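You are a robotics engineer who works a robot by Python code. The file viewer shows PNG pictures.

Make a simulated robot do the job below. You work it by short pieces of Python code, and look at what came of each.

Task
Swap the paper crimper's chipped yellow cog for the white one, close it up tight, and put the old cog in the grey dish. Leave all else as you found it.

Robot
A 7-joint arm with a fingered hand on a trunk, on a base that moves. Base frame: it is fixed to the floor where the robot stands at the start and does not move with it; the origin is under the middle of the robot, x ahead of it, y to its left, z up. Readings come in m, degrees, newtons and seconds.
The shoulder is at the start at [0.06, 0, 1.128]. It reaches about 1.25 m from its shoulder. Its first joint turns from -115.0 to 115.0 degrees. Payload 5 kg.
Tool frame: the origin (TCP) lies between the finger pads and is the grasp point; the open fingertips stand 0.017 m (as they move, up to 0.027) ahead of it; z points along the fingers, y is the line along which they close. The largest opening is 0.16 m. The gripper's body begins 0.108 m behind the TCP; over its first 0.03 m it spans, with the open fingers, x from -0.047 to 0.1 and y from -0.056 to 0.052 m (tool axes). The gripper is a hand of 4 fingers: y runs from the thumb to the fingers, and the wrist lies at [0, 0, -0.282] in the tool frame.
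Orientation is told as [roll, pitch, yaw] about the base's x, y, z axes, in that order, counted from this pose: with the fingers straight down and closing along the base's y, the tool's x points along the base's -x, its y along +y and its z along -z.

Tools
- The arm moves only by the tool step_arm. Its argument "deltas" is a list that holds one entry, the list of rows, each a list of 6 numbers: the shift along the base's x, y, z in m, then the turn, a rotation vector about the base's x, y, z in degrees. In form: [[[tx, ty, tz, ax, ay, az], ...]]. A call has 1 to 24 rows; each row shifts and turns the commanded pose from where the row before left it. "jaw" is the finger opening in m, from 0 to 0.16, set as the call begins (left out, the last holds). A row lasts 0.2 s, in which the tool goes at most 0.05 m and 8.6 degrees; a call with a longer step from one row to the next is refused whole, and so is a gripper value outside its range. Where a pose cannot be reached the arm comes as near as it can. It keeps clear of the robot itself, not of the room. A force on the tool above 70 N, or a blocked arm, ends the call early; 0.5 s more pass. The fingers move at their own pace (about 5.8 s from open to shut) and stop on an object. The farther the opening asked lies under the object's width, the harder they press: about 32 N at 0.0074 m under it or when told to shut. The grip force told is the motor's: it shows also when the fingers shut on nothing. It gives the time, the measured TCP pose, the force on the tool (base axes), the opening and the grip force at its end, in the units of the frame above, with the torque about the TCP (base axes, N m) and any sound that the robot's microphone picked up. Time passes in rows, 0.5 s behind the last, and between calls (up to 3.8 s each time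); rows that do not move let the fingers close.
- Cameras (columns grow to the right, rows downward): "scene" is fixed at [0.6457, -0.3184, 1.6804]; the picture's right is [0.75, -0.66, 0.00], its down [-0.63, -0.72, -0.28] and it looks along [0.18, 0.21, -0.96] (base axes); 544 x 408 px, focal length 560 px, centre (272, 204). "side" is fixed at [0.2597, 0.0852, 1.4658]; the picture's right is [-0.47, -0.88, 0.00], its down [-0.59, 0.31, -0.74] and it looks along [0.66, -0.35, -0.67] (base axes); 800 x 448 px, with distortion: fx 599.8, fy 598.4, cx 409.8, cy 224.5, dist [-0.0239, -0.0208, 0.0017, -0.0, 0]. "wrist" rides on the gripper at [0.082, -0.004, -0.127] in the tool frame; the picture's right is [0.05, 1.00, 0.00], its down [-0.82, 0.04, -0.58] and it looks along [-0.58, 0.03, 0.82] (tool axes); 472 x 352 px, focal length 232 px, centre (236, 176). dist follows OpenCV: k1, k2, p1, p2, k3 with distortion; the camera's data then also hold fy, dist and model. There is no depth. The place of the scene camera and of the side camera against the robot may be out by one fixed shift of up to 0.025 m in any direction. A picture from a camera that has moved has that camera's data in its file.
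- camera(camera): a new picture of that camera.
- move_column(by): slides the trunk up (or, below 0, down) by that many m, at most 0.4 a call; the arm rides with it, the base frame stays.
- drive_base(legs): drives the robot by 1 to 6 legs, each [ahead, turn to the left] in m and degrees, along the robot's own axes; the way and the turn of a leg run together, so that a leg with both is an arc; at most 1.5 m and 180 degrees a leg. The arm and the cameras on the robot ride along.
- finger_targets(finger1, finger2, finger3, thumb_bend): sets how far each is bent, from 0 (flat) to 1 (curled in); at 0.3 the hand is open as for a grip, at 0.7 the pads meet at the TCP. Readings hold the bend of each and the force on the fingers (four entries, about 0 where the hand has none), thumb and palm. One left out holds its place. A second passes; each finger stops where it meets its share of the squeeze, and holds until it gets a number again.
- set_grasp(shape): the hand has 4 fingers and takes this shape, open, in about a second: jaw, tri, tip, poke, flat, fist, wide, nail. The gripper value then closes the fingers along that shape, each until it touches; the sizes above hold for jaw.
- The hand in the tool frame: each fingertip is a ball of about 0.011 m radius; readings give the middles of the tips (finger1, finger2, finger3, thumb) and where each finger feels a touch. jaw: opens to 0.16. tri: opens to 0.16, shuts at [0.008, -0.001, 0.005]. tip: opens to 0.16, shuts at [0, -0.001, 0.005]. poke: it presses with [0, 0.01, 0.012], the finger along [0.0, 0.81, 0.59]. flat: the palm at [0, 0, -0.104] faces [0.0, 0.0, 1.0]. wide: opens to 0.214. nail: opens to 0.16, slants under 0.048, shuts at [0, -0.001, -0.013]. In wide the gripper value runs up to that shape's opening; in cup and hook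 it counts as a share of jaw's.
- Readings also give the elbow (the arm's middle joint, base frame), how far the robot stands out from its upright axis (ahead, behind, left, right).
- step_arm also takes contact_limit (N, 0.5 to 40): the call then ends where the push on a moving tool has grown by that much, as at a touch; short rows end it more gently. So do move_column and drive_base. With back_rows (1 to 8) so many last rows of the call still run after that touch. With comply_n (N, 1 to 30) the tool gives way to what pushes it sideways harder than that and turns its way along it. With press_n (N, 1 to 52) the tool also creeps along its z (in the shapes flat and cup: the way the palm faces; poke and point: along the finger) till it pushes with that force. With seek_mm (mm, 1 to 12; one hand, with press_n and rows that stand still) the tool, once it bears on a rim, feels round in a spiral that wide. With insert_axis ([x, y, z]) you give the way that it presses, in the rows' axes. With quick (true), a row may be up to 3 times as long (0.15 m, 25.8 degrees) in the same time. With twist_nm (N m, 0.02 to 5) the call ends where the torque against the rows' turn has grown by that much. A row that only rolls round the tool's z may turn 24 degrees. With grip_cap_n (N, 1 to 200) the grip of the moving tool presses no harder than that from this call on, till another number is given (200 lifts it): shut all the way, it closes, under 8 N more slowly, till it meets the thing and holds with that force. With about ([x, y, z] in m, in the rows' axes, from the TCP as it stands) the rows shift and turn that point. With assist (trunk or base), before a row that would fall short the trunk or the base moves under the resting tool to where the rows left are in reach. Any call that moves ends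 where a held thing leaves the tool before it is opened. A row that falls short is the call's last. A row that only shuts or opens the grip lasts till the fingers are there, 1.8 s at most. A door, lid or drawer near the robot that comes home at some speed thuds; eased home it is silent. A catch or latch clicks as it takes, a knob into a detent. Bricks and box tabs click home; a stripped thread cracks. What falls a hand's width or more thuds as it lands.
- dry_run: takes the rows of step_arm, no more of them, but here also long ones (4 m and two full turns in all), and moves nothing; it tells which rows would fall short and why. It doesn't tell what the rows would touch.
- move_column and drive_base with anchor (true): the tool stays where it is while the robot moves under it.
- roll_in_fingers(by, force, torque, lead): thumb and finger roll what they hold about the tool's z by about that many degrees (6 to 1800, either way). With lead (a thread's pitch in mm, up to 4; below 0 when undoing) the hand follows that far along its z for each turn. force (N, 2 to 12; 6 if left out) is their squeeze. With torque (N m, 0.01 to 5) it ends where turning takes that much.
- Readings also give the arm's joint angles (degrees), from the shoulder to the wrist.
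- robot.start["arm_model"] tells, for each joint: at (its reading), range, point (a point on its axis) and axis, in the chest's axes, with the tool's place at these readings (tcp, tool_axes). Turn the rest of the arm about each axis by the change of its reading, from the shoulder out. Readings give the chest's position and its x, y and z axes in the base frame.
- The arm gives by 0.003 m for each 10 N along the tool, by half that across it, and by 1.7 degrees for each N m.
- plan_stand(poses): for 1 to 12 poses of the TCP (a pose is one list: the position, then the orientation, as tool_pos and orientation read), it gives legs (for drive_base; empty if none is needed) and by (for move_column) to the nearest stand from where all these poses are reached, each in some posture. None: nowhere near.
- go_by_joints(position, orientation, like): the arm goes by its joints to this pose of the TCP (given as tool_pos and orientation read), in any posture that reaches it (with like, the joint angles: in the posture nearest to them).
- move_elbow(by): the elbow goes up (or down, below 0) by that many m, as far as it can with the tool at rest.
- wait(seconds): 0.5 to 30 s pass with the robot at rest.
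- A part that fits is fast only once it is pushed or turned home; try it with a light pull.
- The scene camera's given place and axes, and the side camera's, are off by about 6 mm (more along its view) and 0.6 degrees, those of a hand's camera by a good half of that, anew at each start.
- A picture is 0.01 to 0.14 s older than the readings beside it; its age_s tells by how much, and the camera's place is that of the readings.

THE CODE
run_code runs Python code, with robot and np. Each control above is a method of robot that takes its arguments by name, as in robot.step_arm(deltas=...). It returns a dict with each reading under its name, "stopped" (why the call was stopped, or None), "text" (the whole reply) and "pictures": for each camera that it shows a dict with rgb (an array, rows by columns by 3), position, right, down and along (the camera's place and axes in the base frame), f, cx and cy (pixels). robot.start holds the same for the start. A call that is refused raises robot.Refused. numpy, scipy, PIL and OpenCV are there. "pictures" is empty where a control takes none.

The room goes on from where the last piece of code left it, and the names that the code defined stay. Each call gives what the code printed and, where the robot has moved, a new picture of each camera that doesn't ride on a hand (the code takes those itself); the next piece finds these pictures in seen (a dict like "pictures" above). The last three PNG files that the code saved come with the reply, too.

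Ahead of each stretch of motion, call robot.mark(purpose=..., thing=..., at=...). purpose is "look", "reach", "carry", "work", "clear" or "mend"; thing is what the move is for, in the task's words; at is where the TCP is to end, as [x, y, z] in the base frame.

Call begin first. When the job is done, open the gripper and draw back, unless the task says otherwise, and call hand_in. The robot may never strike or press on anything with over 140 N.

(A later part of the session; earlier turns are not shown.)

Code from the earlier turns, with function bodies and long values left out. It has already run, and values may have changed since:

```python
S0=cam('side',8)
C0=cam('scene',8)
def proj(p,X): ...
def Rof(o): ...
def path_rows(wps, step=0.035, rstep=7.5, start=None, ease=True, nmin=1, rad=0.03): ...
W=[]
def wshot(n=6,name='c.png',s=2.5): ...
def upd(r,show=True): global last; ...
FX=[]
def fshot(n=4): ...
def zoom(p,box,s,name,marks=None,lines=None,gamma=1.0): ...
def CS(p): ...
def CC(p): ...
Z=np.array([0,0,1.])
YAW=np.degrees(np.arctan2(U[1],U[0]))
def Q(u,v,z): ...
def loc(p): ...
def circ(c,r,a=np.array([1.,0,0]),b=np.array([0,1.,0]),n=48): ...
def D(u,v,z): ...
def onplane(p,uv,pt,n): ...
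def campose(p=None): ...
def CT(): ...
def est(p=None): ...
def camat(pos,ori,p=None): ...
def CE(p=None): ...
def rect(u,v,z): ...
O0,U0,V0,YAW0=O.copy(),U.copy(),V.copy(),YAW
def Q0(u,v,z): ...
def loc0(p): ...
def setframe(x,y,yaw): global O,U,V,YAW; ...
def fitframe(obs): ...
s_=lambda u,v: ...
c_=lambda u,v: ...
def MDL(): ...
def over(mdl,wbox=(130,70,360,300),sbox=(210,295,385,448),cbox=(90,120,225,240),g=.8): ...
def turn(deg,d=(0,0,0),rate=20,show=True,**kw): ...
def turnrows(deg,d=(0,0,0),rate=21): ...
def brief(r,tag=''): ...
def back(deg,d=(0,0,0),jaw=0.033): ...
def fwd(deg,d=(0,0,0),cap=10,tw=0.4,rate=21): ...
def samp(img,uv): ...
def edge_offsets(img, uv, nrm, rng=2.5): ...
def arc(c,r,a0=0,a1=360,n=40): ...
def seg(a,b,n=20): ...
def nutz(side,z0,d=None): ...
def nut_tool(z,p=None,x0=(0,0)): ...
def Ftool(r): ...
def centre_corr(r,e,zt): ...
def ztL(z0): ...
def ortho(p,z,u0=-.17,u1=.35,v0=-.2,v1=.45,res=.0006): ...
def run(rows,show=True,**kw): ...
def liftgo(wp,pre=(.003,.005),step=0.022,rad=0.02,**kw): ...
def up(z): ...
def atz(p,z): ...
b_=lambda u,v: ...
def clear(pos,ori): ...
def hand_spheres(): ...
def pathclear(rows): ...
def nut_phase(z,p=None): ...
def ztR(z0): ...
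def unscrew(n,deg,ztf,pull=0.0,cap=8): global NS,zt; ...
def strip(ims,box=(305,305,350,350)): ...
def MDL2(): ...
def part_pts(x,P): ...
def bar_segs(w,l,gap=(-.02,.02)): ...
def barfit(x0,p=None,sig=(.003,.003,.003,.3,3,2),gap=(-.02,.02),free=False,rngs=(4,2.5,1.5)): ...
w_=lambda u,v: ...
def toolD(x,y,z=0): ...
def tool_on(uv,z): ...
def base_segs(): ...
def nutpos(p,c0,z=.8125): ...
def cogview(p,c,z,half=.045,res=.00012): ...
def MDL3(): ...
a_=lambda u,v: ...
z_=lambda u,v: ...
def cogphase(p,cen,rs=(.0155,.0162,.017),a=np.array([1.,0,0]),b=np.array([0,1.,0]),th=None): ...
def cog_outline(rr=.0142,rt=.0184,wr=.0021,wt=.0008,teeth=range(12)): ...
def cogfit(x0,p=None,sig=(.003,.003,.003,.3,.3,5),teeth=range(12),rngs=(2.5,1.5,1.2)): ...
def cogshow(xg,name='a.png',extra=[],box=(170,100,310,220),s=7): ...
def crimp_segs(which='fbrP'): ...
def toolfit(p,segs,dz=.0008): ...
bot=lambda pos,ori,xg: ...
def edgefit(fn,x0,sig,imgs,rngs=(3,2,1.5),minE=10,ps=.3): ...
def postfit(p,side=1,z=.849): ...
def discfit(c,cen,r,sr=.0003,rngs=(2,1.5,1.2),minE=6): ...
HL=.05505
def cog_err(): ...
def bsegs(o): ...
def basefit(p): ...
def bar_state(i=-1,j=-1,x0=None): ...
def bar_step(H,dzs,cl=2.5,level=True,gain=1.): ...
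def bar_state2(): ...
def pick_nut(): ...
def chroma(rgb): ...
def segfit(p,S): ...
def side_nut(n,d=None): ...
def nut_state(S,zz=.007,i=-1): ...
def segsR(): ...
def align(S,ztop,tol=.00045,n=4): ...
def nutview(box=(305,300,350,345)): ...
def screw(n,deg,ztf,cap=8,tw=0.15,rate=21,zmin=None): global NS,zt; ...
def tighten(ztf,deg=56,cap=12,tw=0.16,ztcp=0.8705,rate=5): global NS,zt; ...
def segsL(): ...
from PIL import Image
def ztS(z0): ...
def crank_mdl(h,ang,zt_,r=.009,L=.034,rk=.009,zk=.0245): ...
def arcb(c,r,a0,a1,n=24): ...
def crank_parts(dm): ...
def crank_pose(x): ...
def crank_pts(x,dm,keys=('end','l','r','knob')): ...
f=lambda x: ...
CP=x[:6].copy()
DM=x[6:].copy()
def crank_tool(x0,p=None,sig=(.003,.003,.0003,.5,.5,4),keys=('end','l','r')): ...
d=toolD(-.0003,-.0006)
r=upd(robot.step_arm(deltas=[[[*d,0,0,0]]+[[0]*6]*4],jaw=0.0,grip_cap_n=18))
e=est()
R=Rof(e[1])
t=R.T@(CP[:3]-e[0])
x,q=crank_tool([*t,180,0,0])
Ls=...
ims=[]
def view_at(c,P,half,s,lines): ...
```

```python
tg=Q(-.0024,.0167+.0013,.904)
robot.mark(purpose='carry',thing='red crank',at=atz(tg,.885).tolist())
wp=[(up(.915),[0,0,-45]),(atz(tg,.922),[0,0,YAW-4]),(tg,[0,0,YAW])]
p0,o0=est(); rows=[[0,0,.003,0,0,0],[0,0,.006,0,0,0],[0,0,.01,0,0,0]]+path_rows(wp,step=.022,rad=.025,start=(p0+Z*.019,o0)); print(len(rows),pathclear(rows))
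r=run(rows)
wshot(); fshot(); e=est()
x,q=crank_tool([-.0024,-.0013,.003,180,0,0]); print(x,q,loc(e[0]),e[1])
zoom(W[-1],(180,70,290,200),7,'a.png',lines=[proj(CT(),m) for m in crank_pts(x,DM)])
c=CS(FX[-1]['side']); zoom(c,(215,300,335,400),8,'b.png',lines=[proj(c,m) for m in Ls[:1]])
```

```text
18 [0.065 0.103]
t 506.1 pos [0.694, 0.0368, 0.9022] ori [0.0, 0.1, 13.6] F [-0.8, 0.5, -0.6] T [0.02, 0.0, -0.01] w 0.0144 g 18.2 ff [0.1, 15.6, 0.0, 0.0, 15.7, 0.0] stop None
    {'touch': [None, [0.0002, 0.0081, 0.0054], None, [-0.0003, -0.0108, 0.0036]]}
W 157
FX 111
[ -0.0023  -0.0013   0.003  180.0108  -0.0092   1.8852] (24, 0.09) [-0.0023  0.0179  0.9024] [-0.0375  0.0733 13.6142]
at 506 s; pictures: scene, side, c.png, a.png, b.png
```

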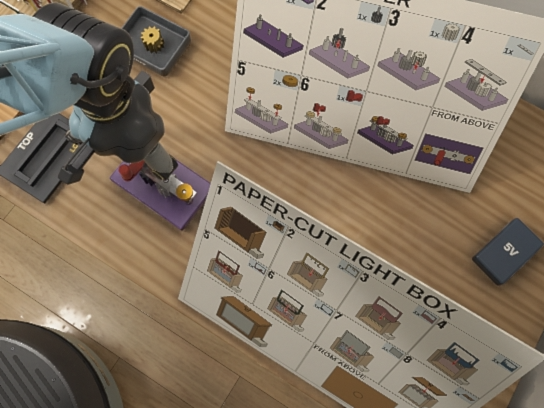

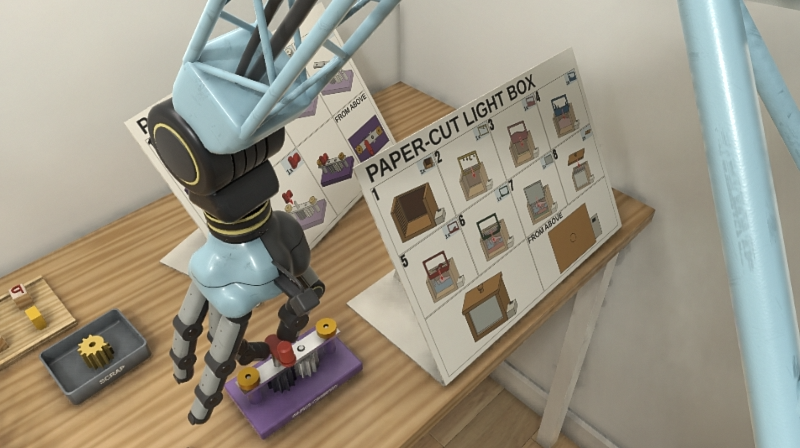

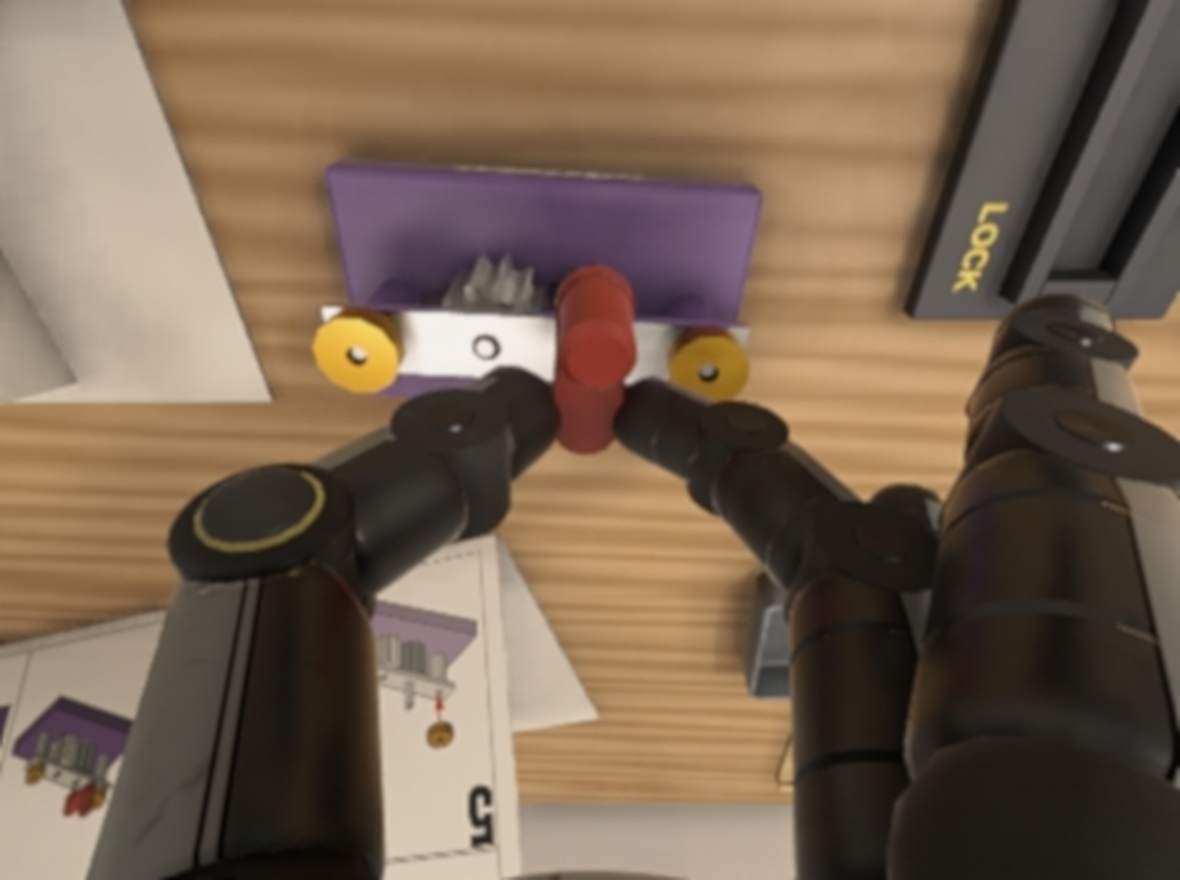

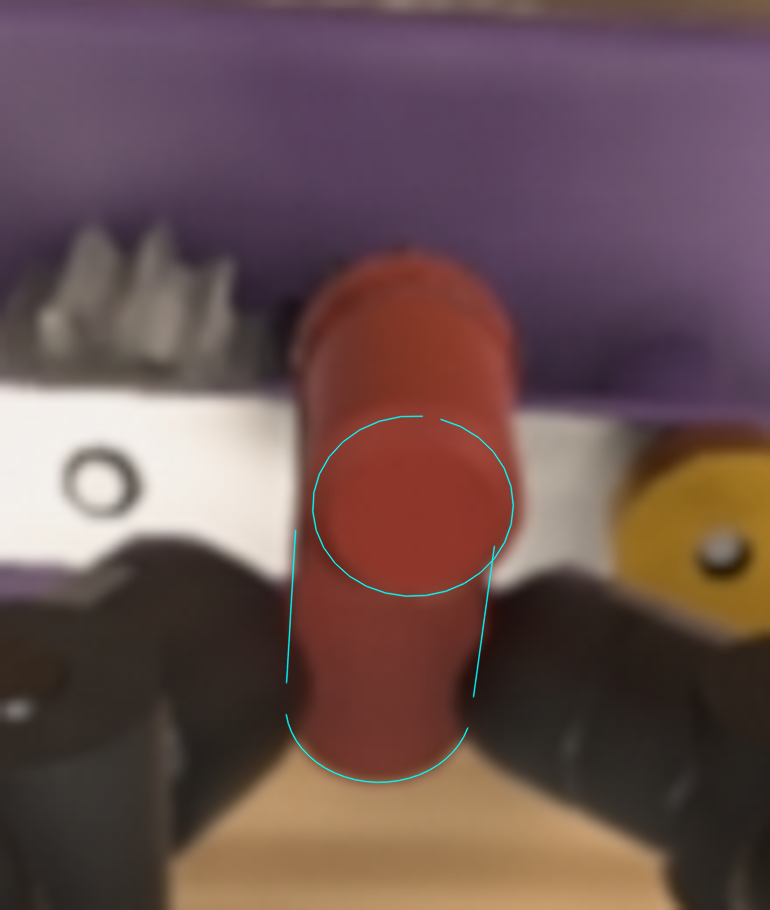

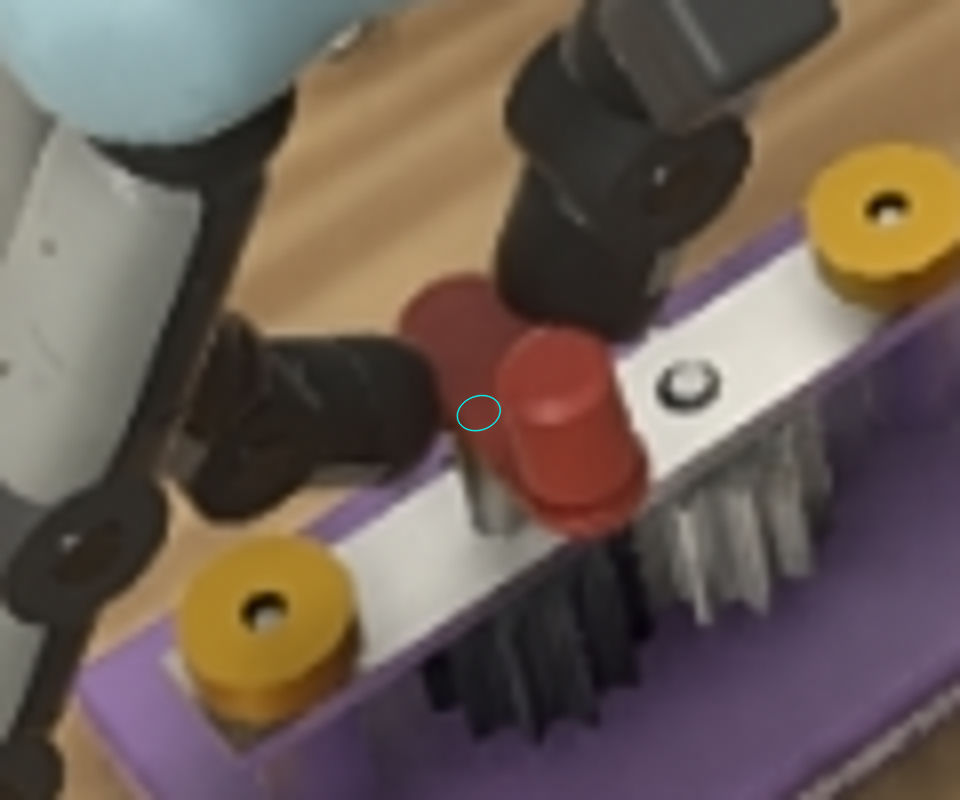

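```python
def hand_fit(p=None):
    p=p or W[-1]; pos,ori=est(p)
    S=[arc(Q(0,-HL,.8662),.0127,-150,-30),arc(Q(0,-HL,.8662),.0127,-30,30),arc(Q(0,-HL,.8662),.0127,130,210),arc(Q(0,HL,.8662),.0127,110,230),
       seg(Q(-.0112,-.038,.8545),Q(-.0112,-.002,.8545),20)]
    f=lambda x:[('w',proj(camat(pos+x[:3],ori+[0,0,x[3]]),s)) for s in S]
    x,q=edgefit(f,[0,0,0,0],[.005,.005,.0008,.3],{'w':p['rgb']},rngs=(3,2,1.5)); return pos+x[:3],ori+[0,0,x[3]],q
def crank_state(i=-1,j=-1,show=True,x0=None):
    pos,ori,q=hand_fit(W[i]); cw=camat(pos,ori,W[i]); cs=CS(FX[j]['side']); cc=CC(FX[j]['scene'])
    h=pos+Rof(ori)@np.array([-.0023,-.0013,.003]); r_,L,zk,rk=DM
    P={'end':arcb([0,0,0],r_,125,235),'front':arcb([L,0,0],r_,-70,70),'l':seg(np.array([.012,r_,0]),np.array([.026,r_,0]),10),'r':seg(np.array([.012,-r_,0]),np.array([.026,-r_,0]),10),
       'endS':arcb([0,0,0],r_,140,250),'kS':arcb([L,0,zk],.0066,120,260),'kW':arcb([L,0,zk],.0068,130,230),'kC':arcb([L,0,zk-.001],.0075,-110,10)}
    use=[('w',cw,'end'),('w',cw,'l'),('w',cw,'kW'),('w',cw,'front'),('s',cs,'endS'),('s',cs,'kS'),('c',cc,'kC')]
    def f(x):
        t,R=crank_pose(x); return [(k,proj(c,t+P[n]@R.T)) for k,c,n in use]
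    x,q2=edgefit(f,[*h,0,0,ori[2]+180-1.5] if x0 is None else x0,[.002,.002,.001,4,4,4],{'w':W[i]['rgb'],'s':cs['rgb'],'c':cc['rgb']},rngs=(2.5,2,1.5),minE=6)
    t,R=crank_pose(x); b=t+R@[0,0,-.015]
    print('hand',loc(pos),q,'hub top',loc(t),'bottom',loc(b),'tilt',np.round(x[3:],1),'knob top',loc(t+R@[L,0,zk]),q2,'| from hand',loc(h))
    if show:
        F=f(x); ims=[]
        for k,c,hf,s in (('w',cw,50,5),('s',cs,25,10),('c',cc,25,10)):
            uv=np.ravel(proj(c,t+R@[.016,0,0])); bx=(int(uv[0]-hf),int(uv[1]-hf)); bx=(*bx,bx[0]+2*hf,bx[1]+2*hf)
            ims.append(np.array(zoom(c,bx,s,None,lines=[u for kk,u in F if kk==k])))
        Image.fromarray(np.hstack(ims)).save('a.png')
    return x,b,pos
x,b,pos=crank_state()
```

```text
hand [-0.0029  0.0175  0.9034] (166, 0.22) hub top [0.     0.0164 0.8997] bottom [-0.0001  0.0154  0.8848] tilt [  3.8  -0.3 192.7] knob top [-0.0331  0.0186  0.924 ] (131, 0.23) | from hand [-0.0006  0.0162  0.9004]
at 506 s; pictures: a.png
```

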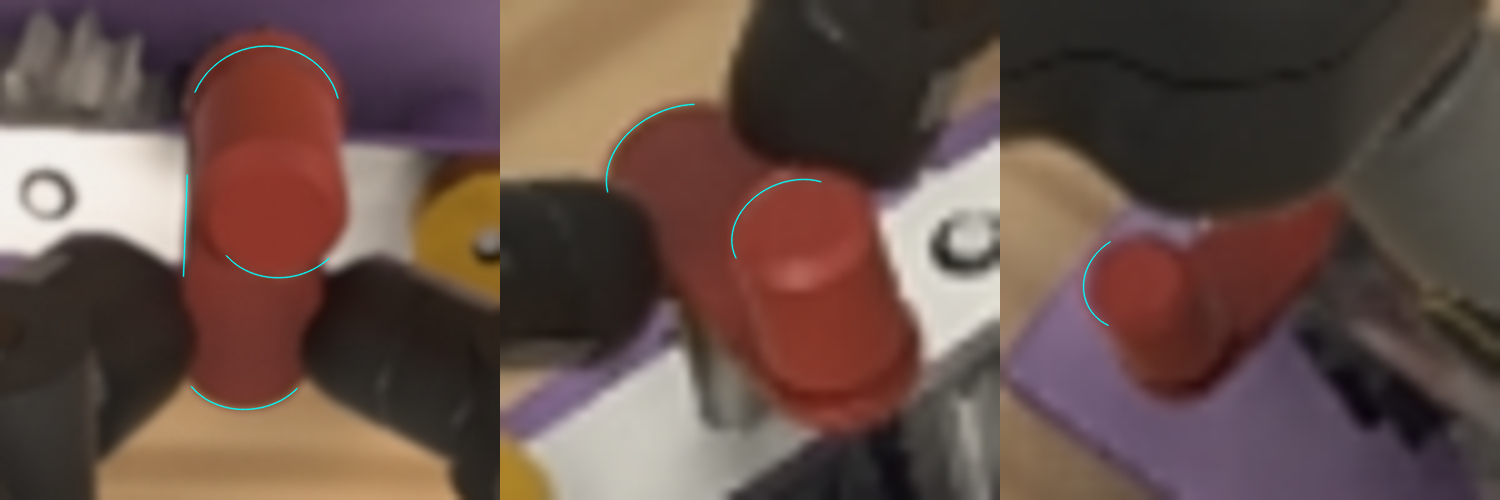

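```python
def hub_state():
    pos,ori,q=hand_fit(); x,q2=crank_tool([-.0023,-.0013,.003,180,0,1.8]); h=pos+Rof(ori)@x[:3]
    cs=CS(FX[-1]['side']); y,q3=edgefit(lambda y:[('s',proj(cs,arc([y[0],y[1],h[2]],DM[0],-40,70)))],h[:2],[.003,.003],{'s':cs['rgb']},rngs=(2,1.5))
    print('hand',loc(pos),'hub',loc(h),'side',loc(np.r_[y,h[2]]),'inhand',x[[0,1,5]],q,q2); return h
d=D(.0002,.0003,-.005)
r=upd(robot.step_arm(deltas=[[[*d,0,0,0]]],contact_limit=2.5)); wshot(name=None); fshot(); h=hub_state()
```

```text
t 506.9 pos [0.694, 0.0372, 0.8978] ori [0.2, 0.2, 14.0] F [-0.8, -0.2, 0.0] T [0.04, -0.03, -0.03] w 0.0144 g 18.2 ff [0.1, 15.7, 0.0, 0.1, 15.8, 0.1] stop None
    {'touch': [None, [-0.0002, 0.0079, 0.0054], None, [0.0, -0.0096, 0.0045]]}
W 158
FX 112
hand [-0.004   0.0191  0.898 ] hub [-0.0017  0.0178  0.8949] side [-0.0014  0.0177  0.8949] inhand [-0.0022 -0.0013  2.4711] (170, 0.2) (24, 0.13)
at 507 s; pictures: scene, side
```

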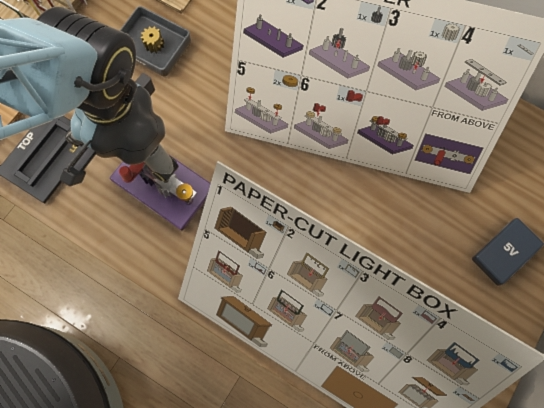

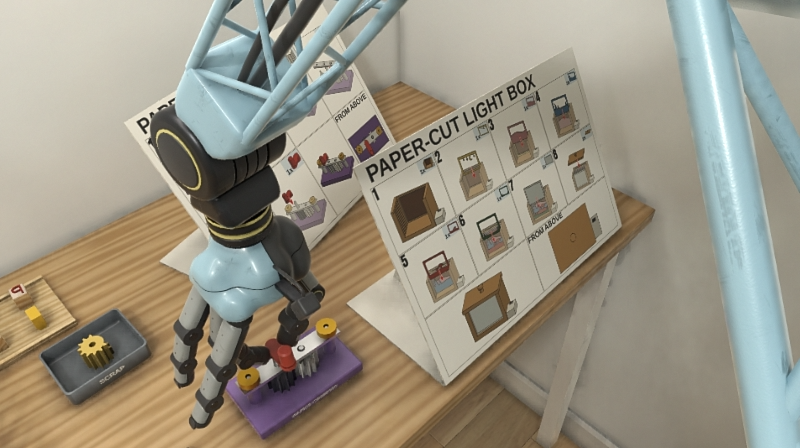

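```python
d=D(.0014,-.0008,-.0003)
r=upd(robot.step_arm(deltas=[[[*d,0,0,0]]],contact_limit=2.5)); wshot(name=None); fshot(); h=hub_state()
l=loc(h); er=np.array([l[0]+.0002,l[1]-.0167])
if np.linalg.norm(er)<.0007:
    d=D(-er[0]*.5,-er[1]*.5,-.0025)
    r=upd(robot.step_arm(deltas=[[[*d,0,0,0]]],contact_limit=2.5)); wshot(name=None); fshot(); h=hub_state()
zoom(W[-1],(180,70,290,200),7,'a.png')
```

```text
t 507.5 pos [0.6957, 0.0374, 0.8974] ori [0.1, 0.2, 13.9] F [0.5, 0.2, 0.2] T [0.0, 0.01, -0.02] w 0.0144 g 18.2 ff [0.1, 15.6, 0.0, 0.0, 15.9, 0.1] stop None
    {'touch': [None, [0.0005, 0.0079, 0.0044], None, [0.0006, -0.0102, 0.0044]]}
W 159
FX 113
hand [-0.002   0.0183  0.8982] hub [0.0002 0.017  0.8951] side [0.0006 0.0169 0.8951] inhand [-0.0023 -0.0013  2.5434] (170, 0.21) (24, 0.13)
t 508.2 pos [0.6948, 0.0374, 0.894] ori [0.1, 0.2, 13.9] F [0.8, -0.3, -0.4] T [-0.05, -0.02, -0.04] w 0.0144 g 18.3 ff [0.0, 15.8, 0.0, 0.1, 15.7, 0.1] stop None
    {'touch': [None, [0.0007, 0.0078, 0.0049], None, [0.0001, -0.0101, 0.0035]]}
W 160
FX 114
hand [-0.002   0.0181  0.8952] hub [0.0002 0.0168 0.8922] side [0.0005 0.017  0.8922] inhand [-0.0022 -0.0013  2.6784] (169, 0.2) (23, 0.13)
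at 508 s; pictures: scene, side, a.png
```

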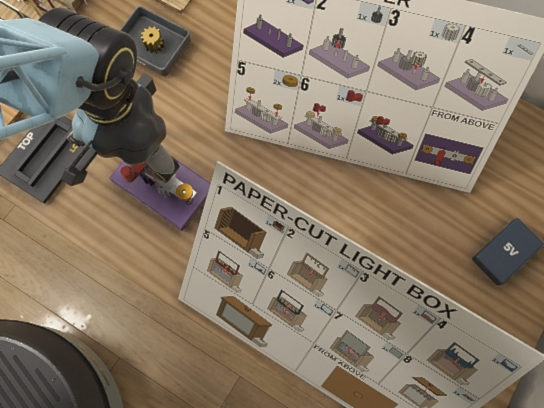

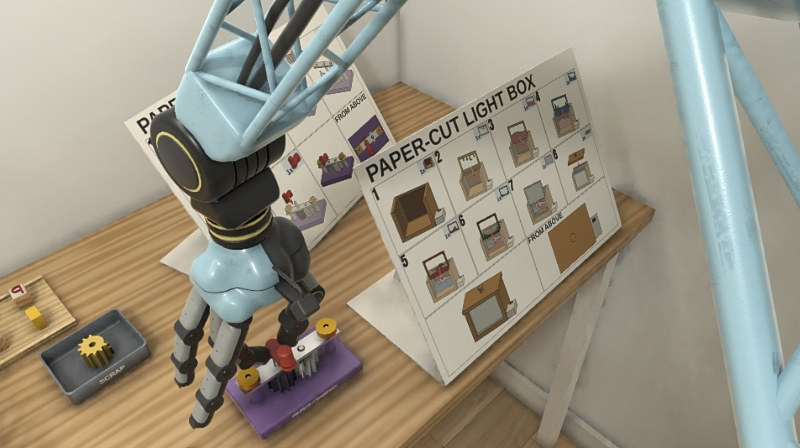

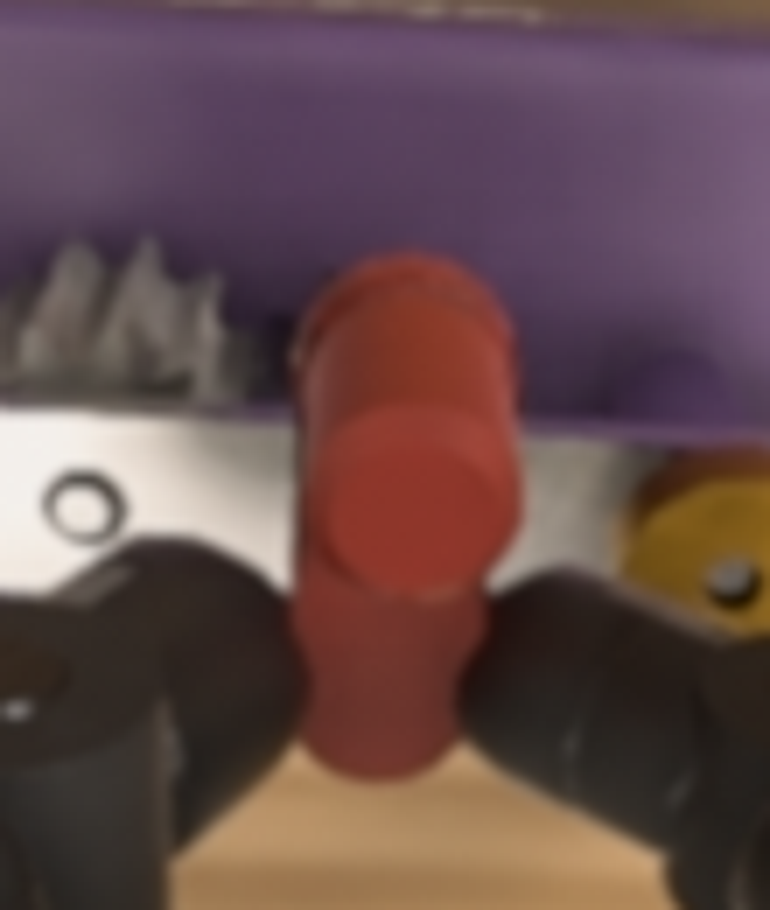

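```python
d=D(-.0001,0,-.0025)
r=upd(robot.step_arm(deltas=[[[*d,0,0,0],[0,0,-.0025,0,0,0],[0,0,-.002,0,0,0],[0,0,-.0015,0,0,0],[0,0,-.001,0,0,0],[0,0,-.001,0,0,0]]],contact_limit=4)); brief(r)
wshot(name=None); fshot(); h=hub_state()
zoom(W[-1],(180,70,290,200),7,'a.png')
c=CS(FX[-1]['side']); zoom(c,(215,300,335,400),8,'b.png',lines=[proj(c,m) for m in crank_pts([*Q(0,.0167,.882),0,0,192],DM)])
```

```text
t 510.2 pos [0.6943, 0.0366, 0.8863] ori [0.1, 0.1, 13.9] F [-0.3, -0.2, 1.7] T [0.02, -0.02, 0.0] w 0.0144 g 18.3 ff [0.0, 16.4, 0.0, 0.1, 16.1, 0.1] stop stopped in row 6: the force on the tool changed by as much as was asked; the commanded pose now lies on the row's line, as far along as the tool got
    {'touch': [None, [-0.0001, 0.0075, 0.0044], None, [-0.0003, -0.0106, 0.0033]], 'heard': 'snap', 'stopped in row 6': "the force on the tool changed by as much as was asked; the commanded pose now lies on the row's line, as far along as the tool got"}
 t 510.2 p [0.6943, 0.0366, 0.8863] yaw 13.9 F [-0.3, -0.2, 1.7] Tz 0.0 w 0.0144 ff 16.4 16.1 idle 0.0 0.0 tch [[-0.0001, 0.0075, 0.0044], [-0.0003, -0.0106, 0.0033]] snap stopped in row 6: the force on the tool changed by as much as was asked; the commanded pose now lies on the row's line, as far along as the tool got
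W 161
FX 115
hand [-0.0024  0.0182  0.8867] hub [0.0001 0.017  0.8837] side [0.0006 0.017  0.8837] inhand [-0.0025 -0.0012  1.695 ] (169, 0.19) (25, 0.1)
at 510 s; pictures: scene, side, a.png, b.png
```

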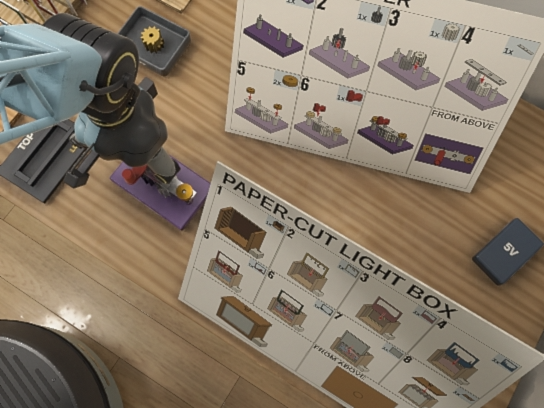

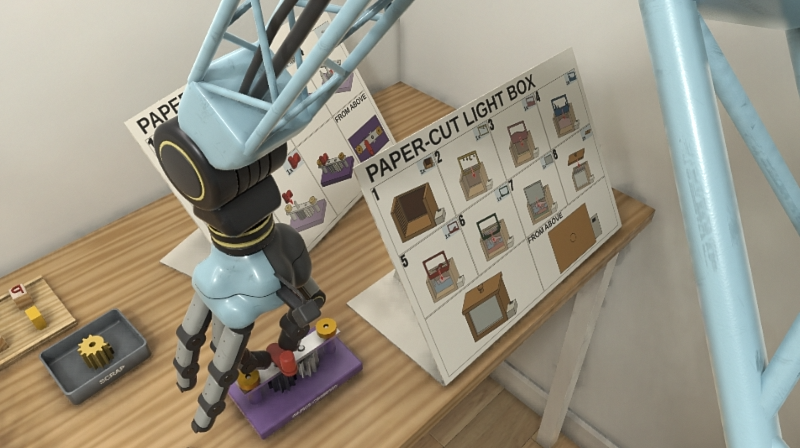

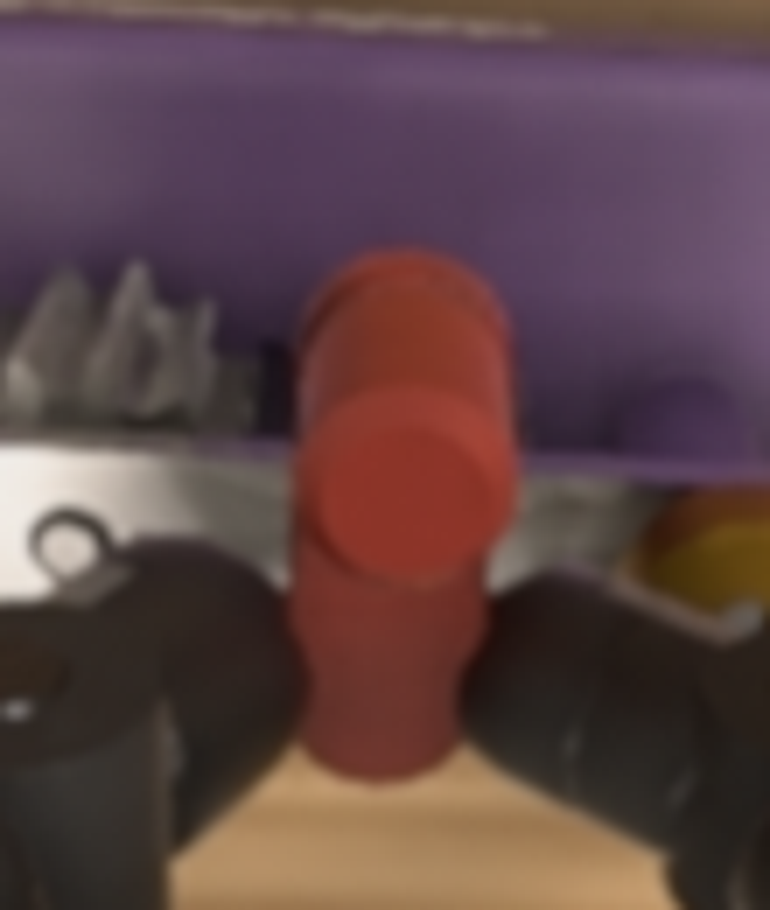

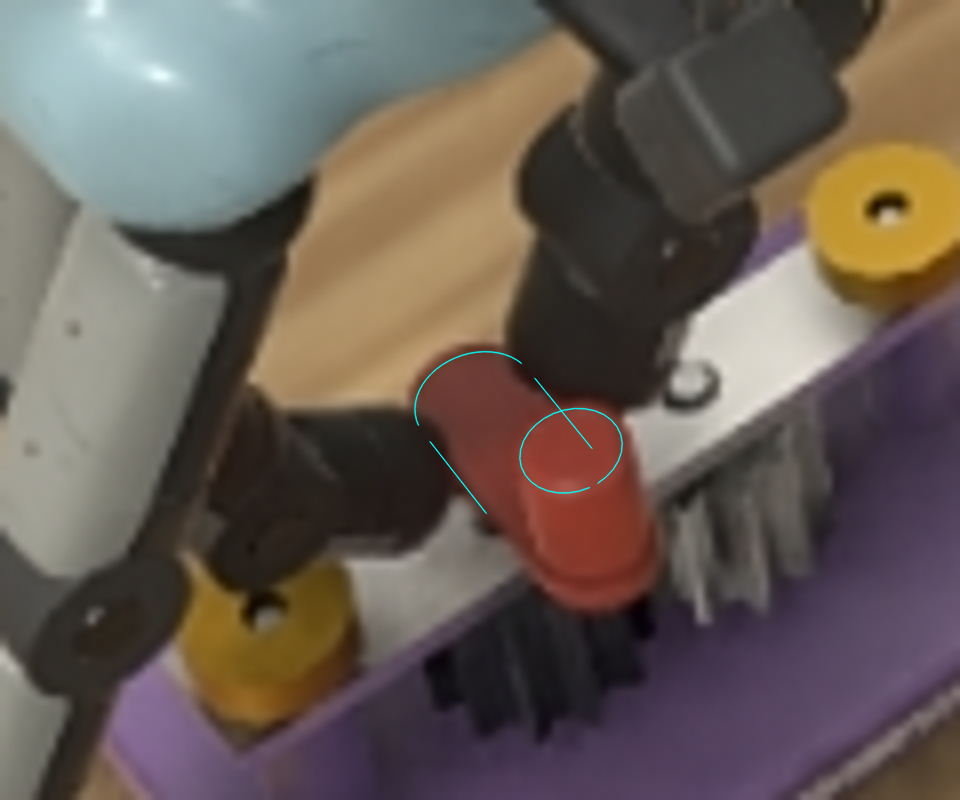

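```python
def hubz(cs,Qf):
    y,q=edgefit(lambda y:[('s',proj(cs,arc(Qf(0,.0167+y[1],y[0]),DM[0],-40,70)))],[.883,0],[.005,.002],{'s':cs['rgb']},rngs=(2,1.5)); return y,q
def nutz0(cs,Qf,s):
    v=HL*s
    return edgefit(lambda x:[('s',proj(cs,arc(Qf(0,v+x[1],x[0]),x[2],-60,10))),('s',proj(cs,arc(Qf(0,v+x[1],x[0]),x[2],100,200)))],[.866,0,.0126],[.005,.002,.0005],{'s':cs['rgb']},rngs=(2,1.5))
c0=CS(S0); c1=CS(FX[-1]['side'])
print('start',hubz(c0,Q0),nutz0(c0,Q0,1),nutz0(c0,Q0,-1))
print('now  ',hubz(c1,Q),nutz0(CS(FX[111]['side']),Q,1),nutz0(c1,Q,-1))
robot.mark(purpose='work',thing='red crank',at=atz(tg,.885).tolist())
r=upd(robot.step_arm(deltas=[[[0,0,-.001,0,0,0]]*4],contact_limit=9)); brief(r)
wshot(name=None); fshot(); h=hub_state(); print(hubz(CS(FX[-1]['side']),Q))
zoom(W[-1],(180,70,290,200),7,'a.png')
```

```text
start (array([0.884 , 0.0005]), (40, 0.07)) (array([0.8665, 0.0005, 0.0127]), (77, 0.1)) (array([0.8661, 0.0007, 0.0128]), (80, 0.05))
now   (array([0.8844, 0.0004]), (38, 0.06)) (array([ 0.866 , -0.0002,  0.0127]), (65, 0.08)) (array([0.8664, 0.0002, 0.0127]), (80, 0.07))
t 511.3 pos [0.6943, 0.0357, 0.8849] ori [0.1, 0.2, 13.8] F [0.6, 1.9, 10.3] T [0.03, -0.02, 0.03] w 0.0145 g 18.1 ff [0.0, 19.0, 0.0, 0.0, 17.5, 0.0] stop None
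    {'touch': [None, [0.0002, 0.009, 0.0045], None, [0.0002, -0.0095, 0.0029]]}
 t 511.3 p [0.6943, 0.0357, 0.8849] yaw 13.8 F [0.6, 1.9, 10.3] Tz 0.03 w 0.0145 ff 19.0 17.5 idle 0.0 0.0 tch [[0.0002, 0.009, 0.0045], [0.0002, -0.0095, 0.0029]]  
W 162
FX 116
hand [-0.0026  0.0176  0.8858] hub [0.0006 0.0166 0.8828] side [0.001  0.0162 0.8828] inhand [-0.0032 -0.001   1.7436] (168, 0.19) (24, 0.07)
(array([ 0.8842, -0.0002]), (39, 0.06))
at 511 s; pictures: scene, side, a.png
```

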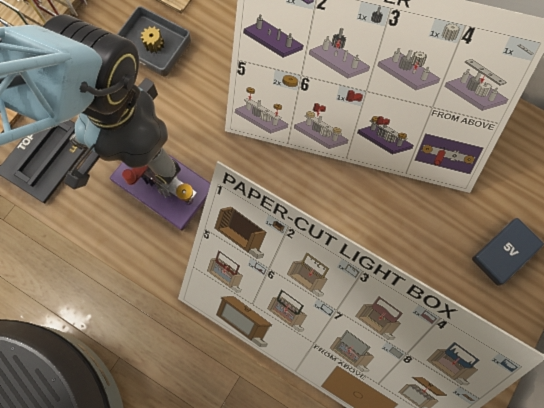

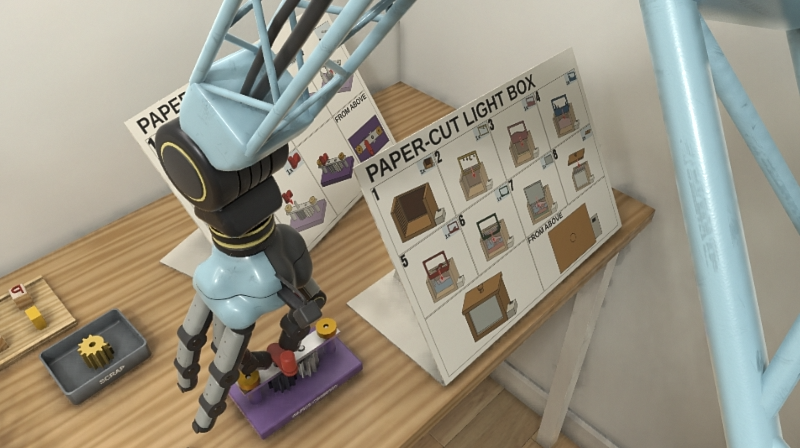

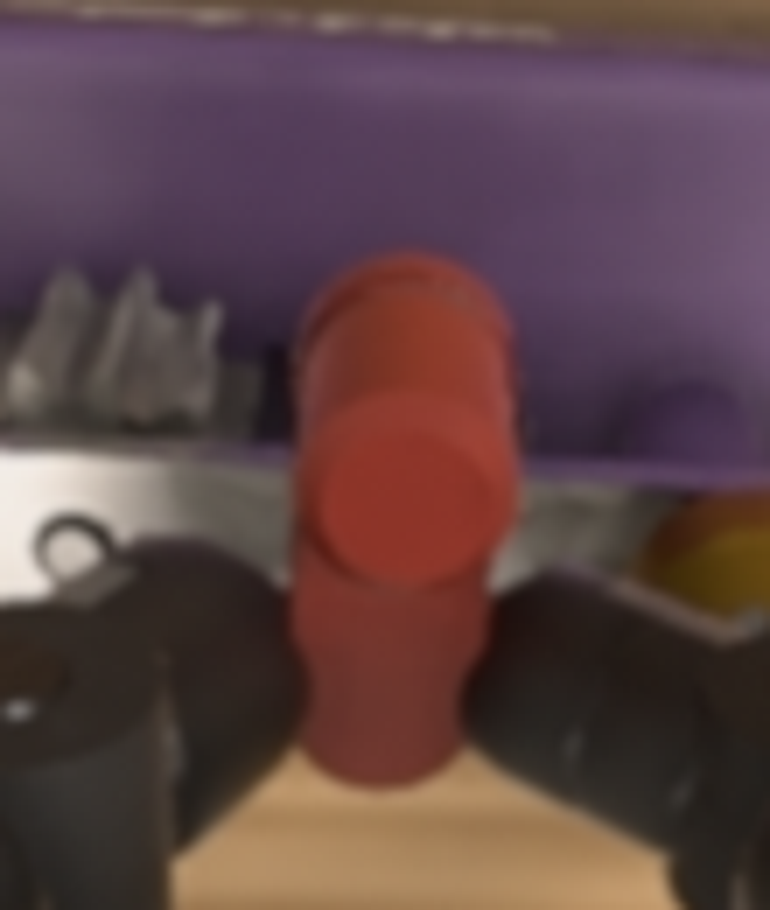

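```python
r=upd(robot.step_arm(deltas=[[[0,0,.002,0,0,0],[0,0,.0018,0,0,0],[0]*6,[0]*6]])); brief(r); print(r.get('mean force'))
fshot(); print(hubz(CS(FX[-1]['side']),Q))
if r['mean force'][2]>-1.3 and not r.get('heard'):
    r=upd(robot.step_arm(deltas=[[[0,0,.0003,0,0,0]]*10],contact_limit=1.5)); brief(r)
    fshot(); print(hubz(CS(FX[-1]['side']),Q))
print([robot.camera(camera='wrist').get('contact_force') for _ in range(6)])
```

```text
t 512.1 pos [0.6944, 0.0367, 0.8866] ori [0.1, 0.3, 13.8] F [-0.5, 0.7, 2.4] T [0.04, 0.0, -0.03] w 0.0145 g 18.1 ff [0.0, 17.7, 0.0, 0.0, 17.3, 0.1] stop None
    {'mean force': [-0.65, 0.48, 1.85], 'touch': [None, [0.0001, 0.0083, 0.005], None, [0.0003, -0.0098, 0.0035]]}
 t 512.1 p [0.6944, 0.0367, 0.8866] yaw 13.8 F [-0.5, 0.7, 2.4] Tz -0.03 w 0.0145 ff 17.7 17.3 idle 0.0 0.0 tch [[0.0001, 0.0083, 0.005], [0.0003, -0.0098, 0.0035]]  
[-0.65, 0.48, 1.85]
FX 117
(array([ 0.8842, -0.0001]), (38, 0.05))
t 515.0 pos [0.6946, 0.0365, 0.8868] ori [0.0, 0.3, 13.9] F [0.3, -0.7, -1.6] T [0.1, -0.02, 0.03] w 0.0141 g 17.9 ff [0.0, 15.9, 0.1, 0.0, 15.4, 0.0] stop stopped in row 10: the force on the tool changed by as much as was asked; the commanded pose now lies on the row's line, as far along as the tool got
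    {'touch': [None, [0.0005, 0.0094, 0.0062], None, [-0.0004, -0.0084, 0.0042]], 'stopped in row 10': "the force on the tool changed by as much as was asked; the commanded pose now lies on the row's line, as far along as the tool got"}
 t 515.0 p [0.6946, 0.0365, 0.8868] yaw 13.9 F [0.3, -0.7, -1.6] Tz 0.03 w 0.0141 ff 15.9 15.4 idle 0.0 0.1 tch [[0.0005, 0.0094, 0.0062], [-0.0004, -0.0084, 0.0042]]  stopped in row 10: the force on the tool changed by as much as was asked; the commanded pose now lies on the row's line, as far along as the tool got
FX 118
(array([0.8852, 0.0009]), (39, 0.07))
[None, None, None, None, None, None]
at 515 s; pictures: scene, side
```

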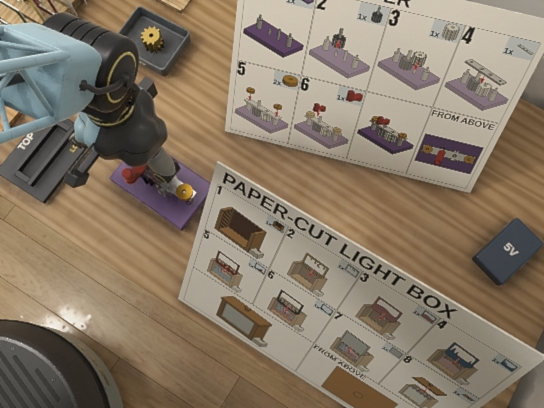

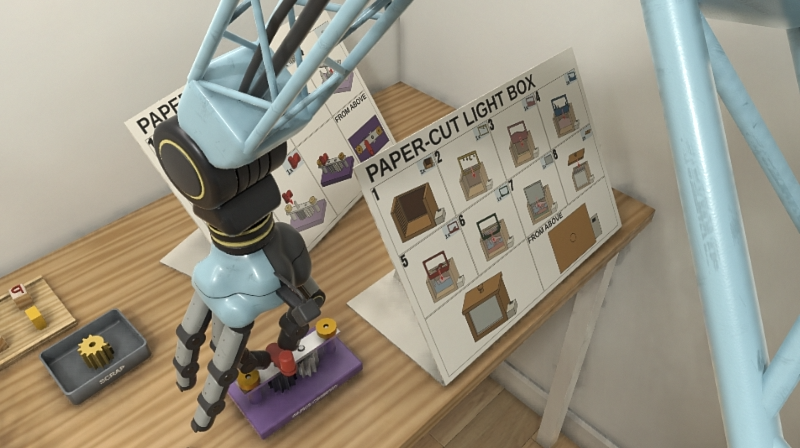

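```python
r=upd(robot.wait(seconds=0.6)); print(r['contact_force'],r.get('mean force'),r.get('heard'))
Fz=(r.get('mean force') or r['contact_force'])[2]
if Fz<-0.8 and not r.get('heard'):
    r=upd(robot.step_arm(deltas=[[[0,0,-.0018,0,0,0]]])); brief(r)
    wshot(name=None); p0,o0=est()
    end=Q(-.10,.05,1.03)
    robot.mark(purpose='clear',thing='paper crimper',at=end.tolist())
    rows=[[0]*6,[0,0,.003,0,0,0],[0,0,.007,0,0,0]]+path_rows([(atz(p0,.985),[0,0,YAW]),(end,[0,0,YAW])],step=.028,rad=.035,start=(p0+Z*.01,o0))
    print(pathclear(rows))
    r=run(rows,jaw=0.032); brief(r)
    wshot(); fshot()
```

```text
t 515.6 pos [0.6946, 0.0365, 0.8868] ori [0.0, 0.3, 13.9] F [-0.5, -0.1, -2.1] T [0.08, -0.01, -0.01] w 0.0141 g 18.1 ff [0.1, 15.9, 0.0, 0.0, 15.4, 0.0] stop None
    {'mean force': [-0.02, 0.28, -1.05], 'touch': [None, [0.0007, 0.009, 0.0058], None, [-0.0002, -0.0092, 0.0045]]}
[-0.5, -0.1, -2.1] [-0.02, 0.28, -1.05] None
t 516.0 pos [0.6942, 0.0368, 0.8868] ori [0.0, 0.2, 13.9] F [-0.3, -0.8, 2.3] T [0.04, 0.03, 0.0] w 0.0141 g 18.7 ff [0.0, 16.3, 0.0, 0.1, 16.1, 0.0] stop None
    {'touch': [None, [-0.0007, 0.0086, 0.0058], None, [0.0005, -0.0085, 0.0038]]}
 t 516.0 p [0.6942, 0.0368, 0.8868] yaw 13.9 F [-0.3, -0.8, 2.3] Tz 0.0 w 0.0141 ff 16.3 16.1 idle 0.0 0.0 tch [[-0.0007, 0.0086, 0.0058], [0.0005, -0.0085, 0.0038]]  
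W 163
[0.062 0.145]
t 519.9 pos [0.5922, 0.0449, 1.0286] ori [0.0, -0.1, 13.9] F [0.1, -0.8, -0.9] T [0.01, 0.0, 0.02] w 0.0349 g 0.0 ff [0.0, 0.1, 0.0, 0.0, 0.0, 0.0] stop None
 t 519.9 p [0.5922, 0.0449, 1.0286] yaw 13.9 F [0.1, -0.8, -0.9] Tz 0.02 w 0.0349 ff 0.1 0.0 idle 0.0 0.0 tch []  
W 164
FX 119
at 520 s; pictures: scene, side, c.png
```

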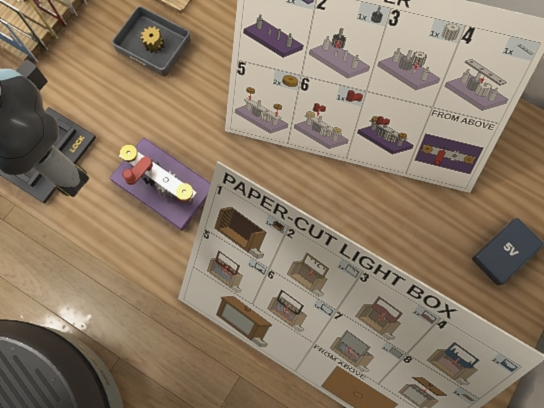

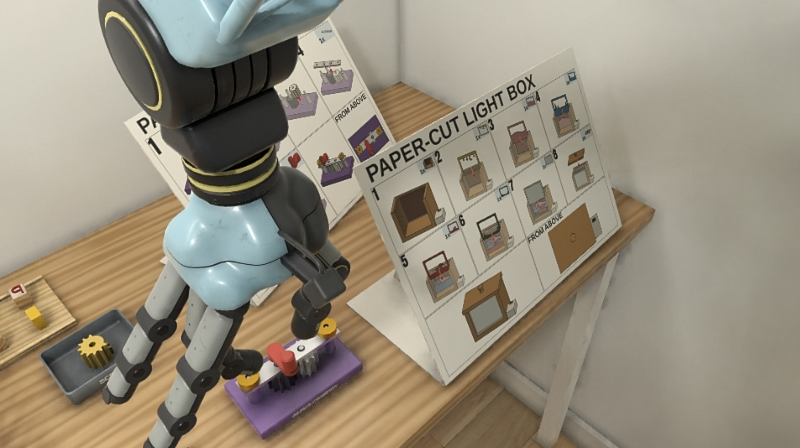

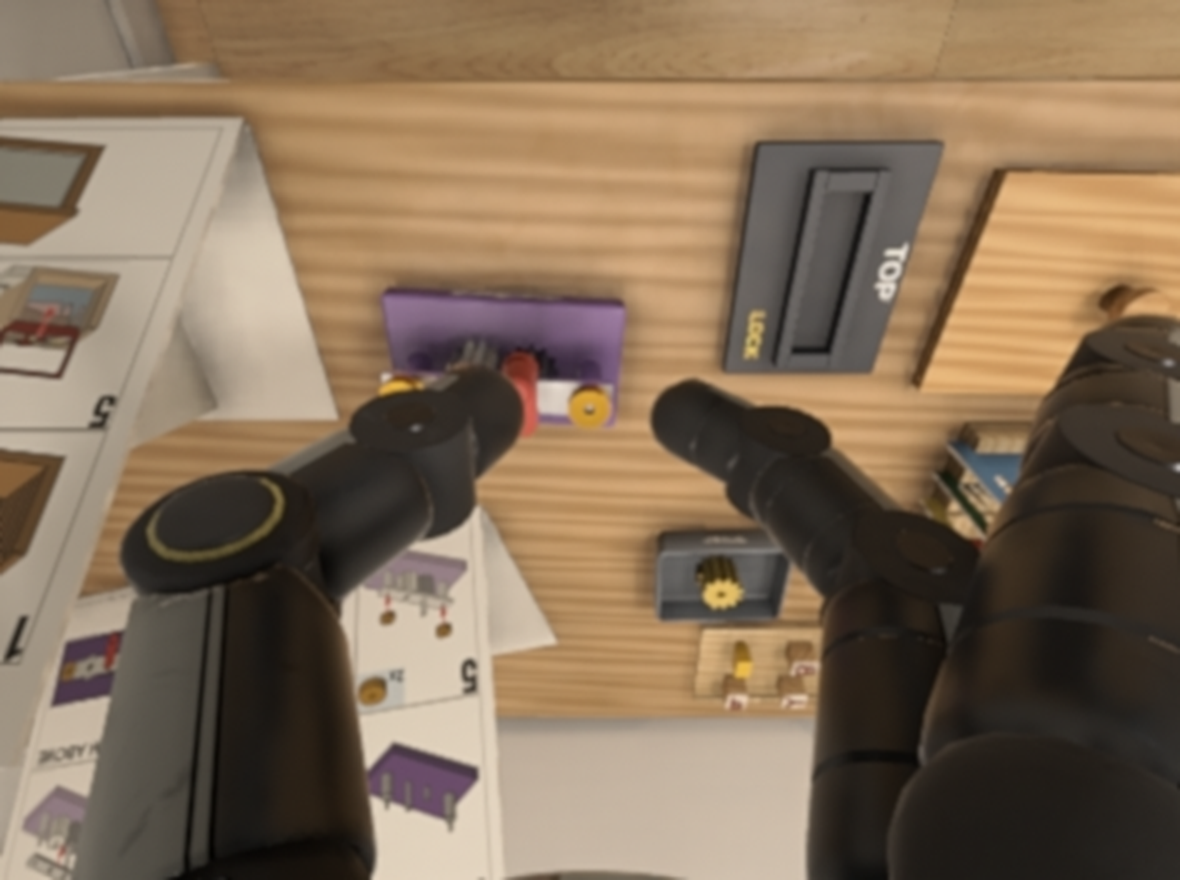

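```python
c1=CS(FX[-1]['side'])
print('start',hubz(c0,Q0)); print('now',hubz(c1,Q))
print('shift',Q(0,0,0)-Q0(0,0,0),YAW-YAW0)
Image.fromarray(np.hstack([np.array(zoom(c,(210,300,380,448),4,None)) for c in (c0,c1)])).save('a.png')
Image.fromarray(np.hstack([np.array(zoom(c,(0,0,544,408),1.5,None)) for c in (C0,FX[-1]['scene'])])).save('b.png')
Image.fromarray(np.hstack([np.array(zoom(c,(90,0,240,240),4,None)) for c in (C0,FX[-1]['scene'])])).save('c.png')
```

```text
start (array([0.884 , 0.0005]), (40, 0.07))
now (array([ 0.8845, -0.0001]), (40, 0.05))
shift [0.0056 0.0051 0.    ] -3.5177642964914266
at 520 s; pictures: a.png, b.png, c.png
```

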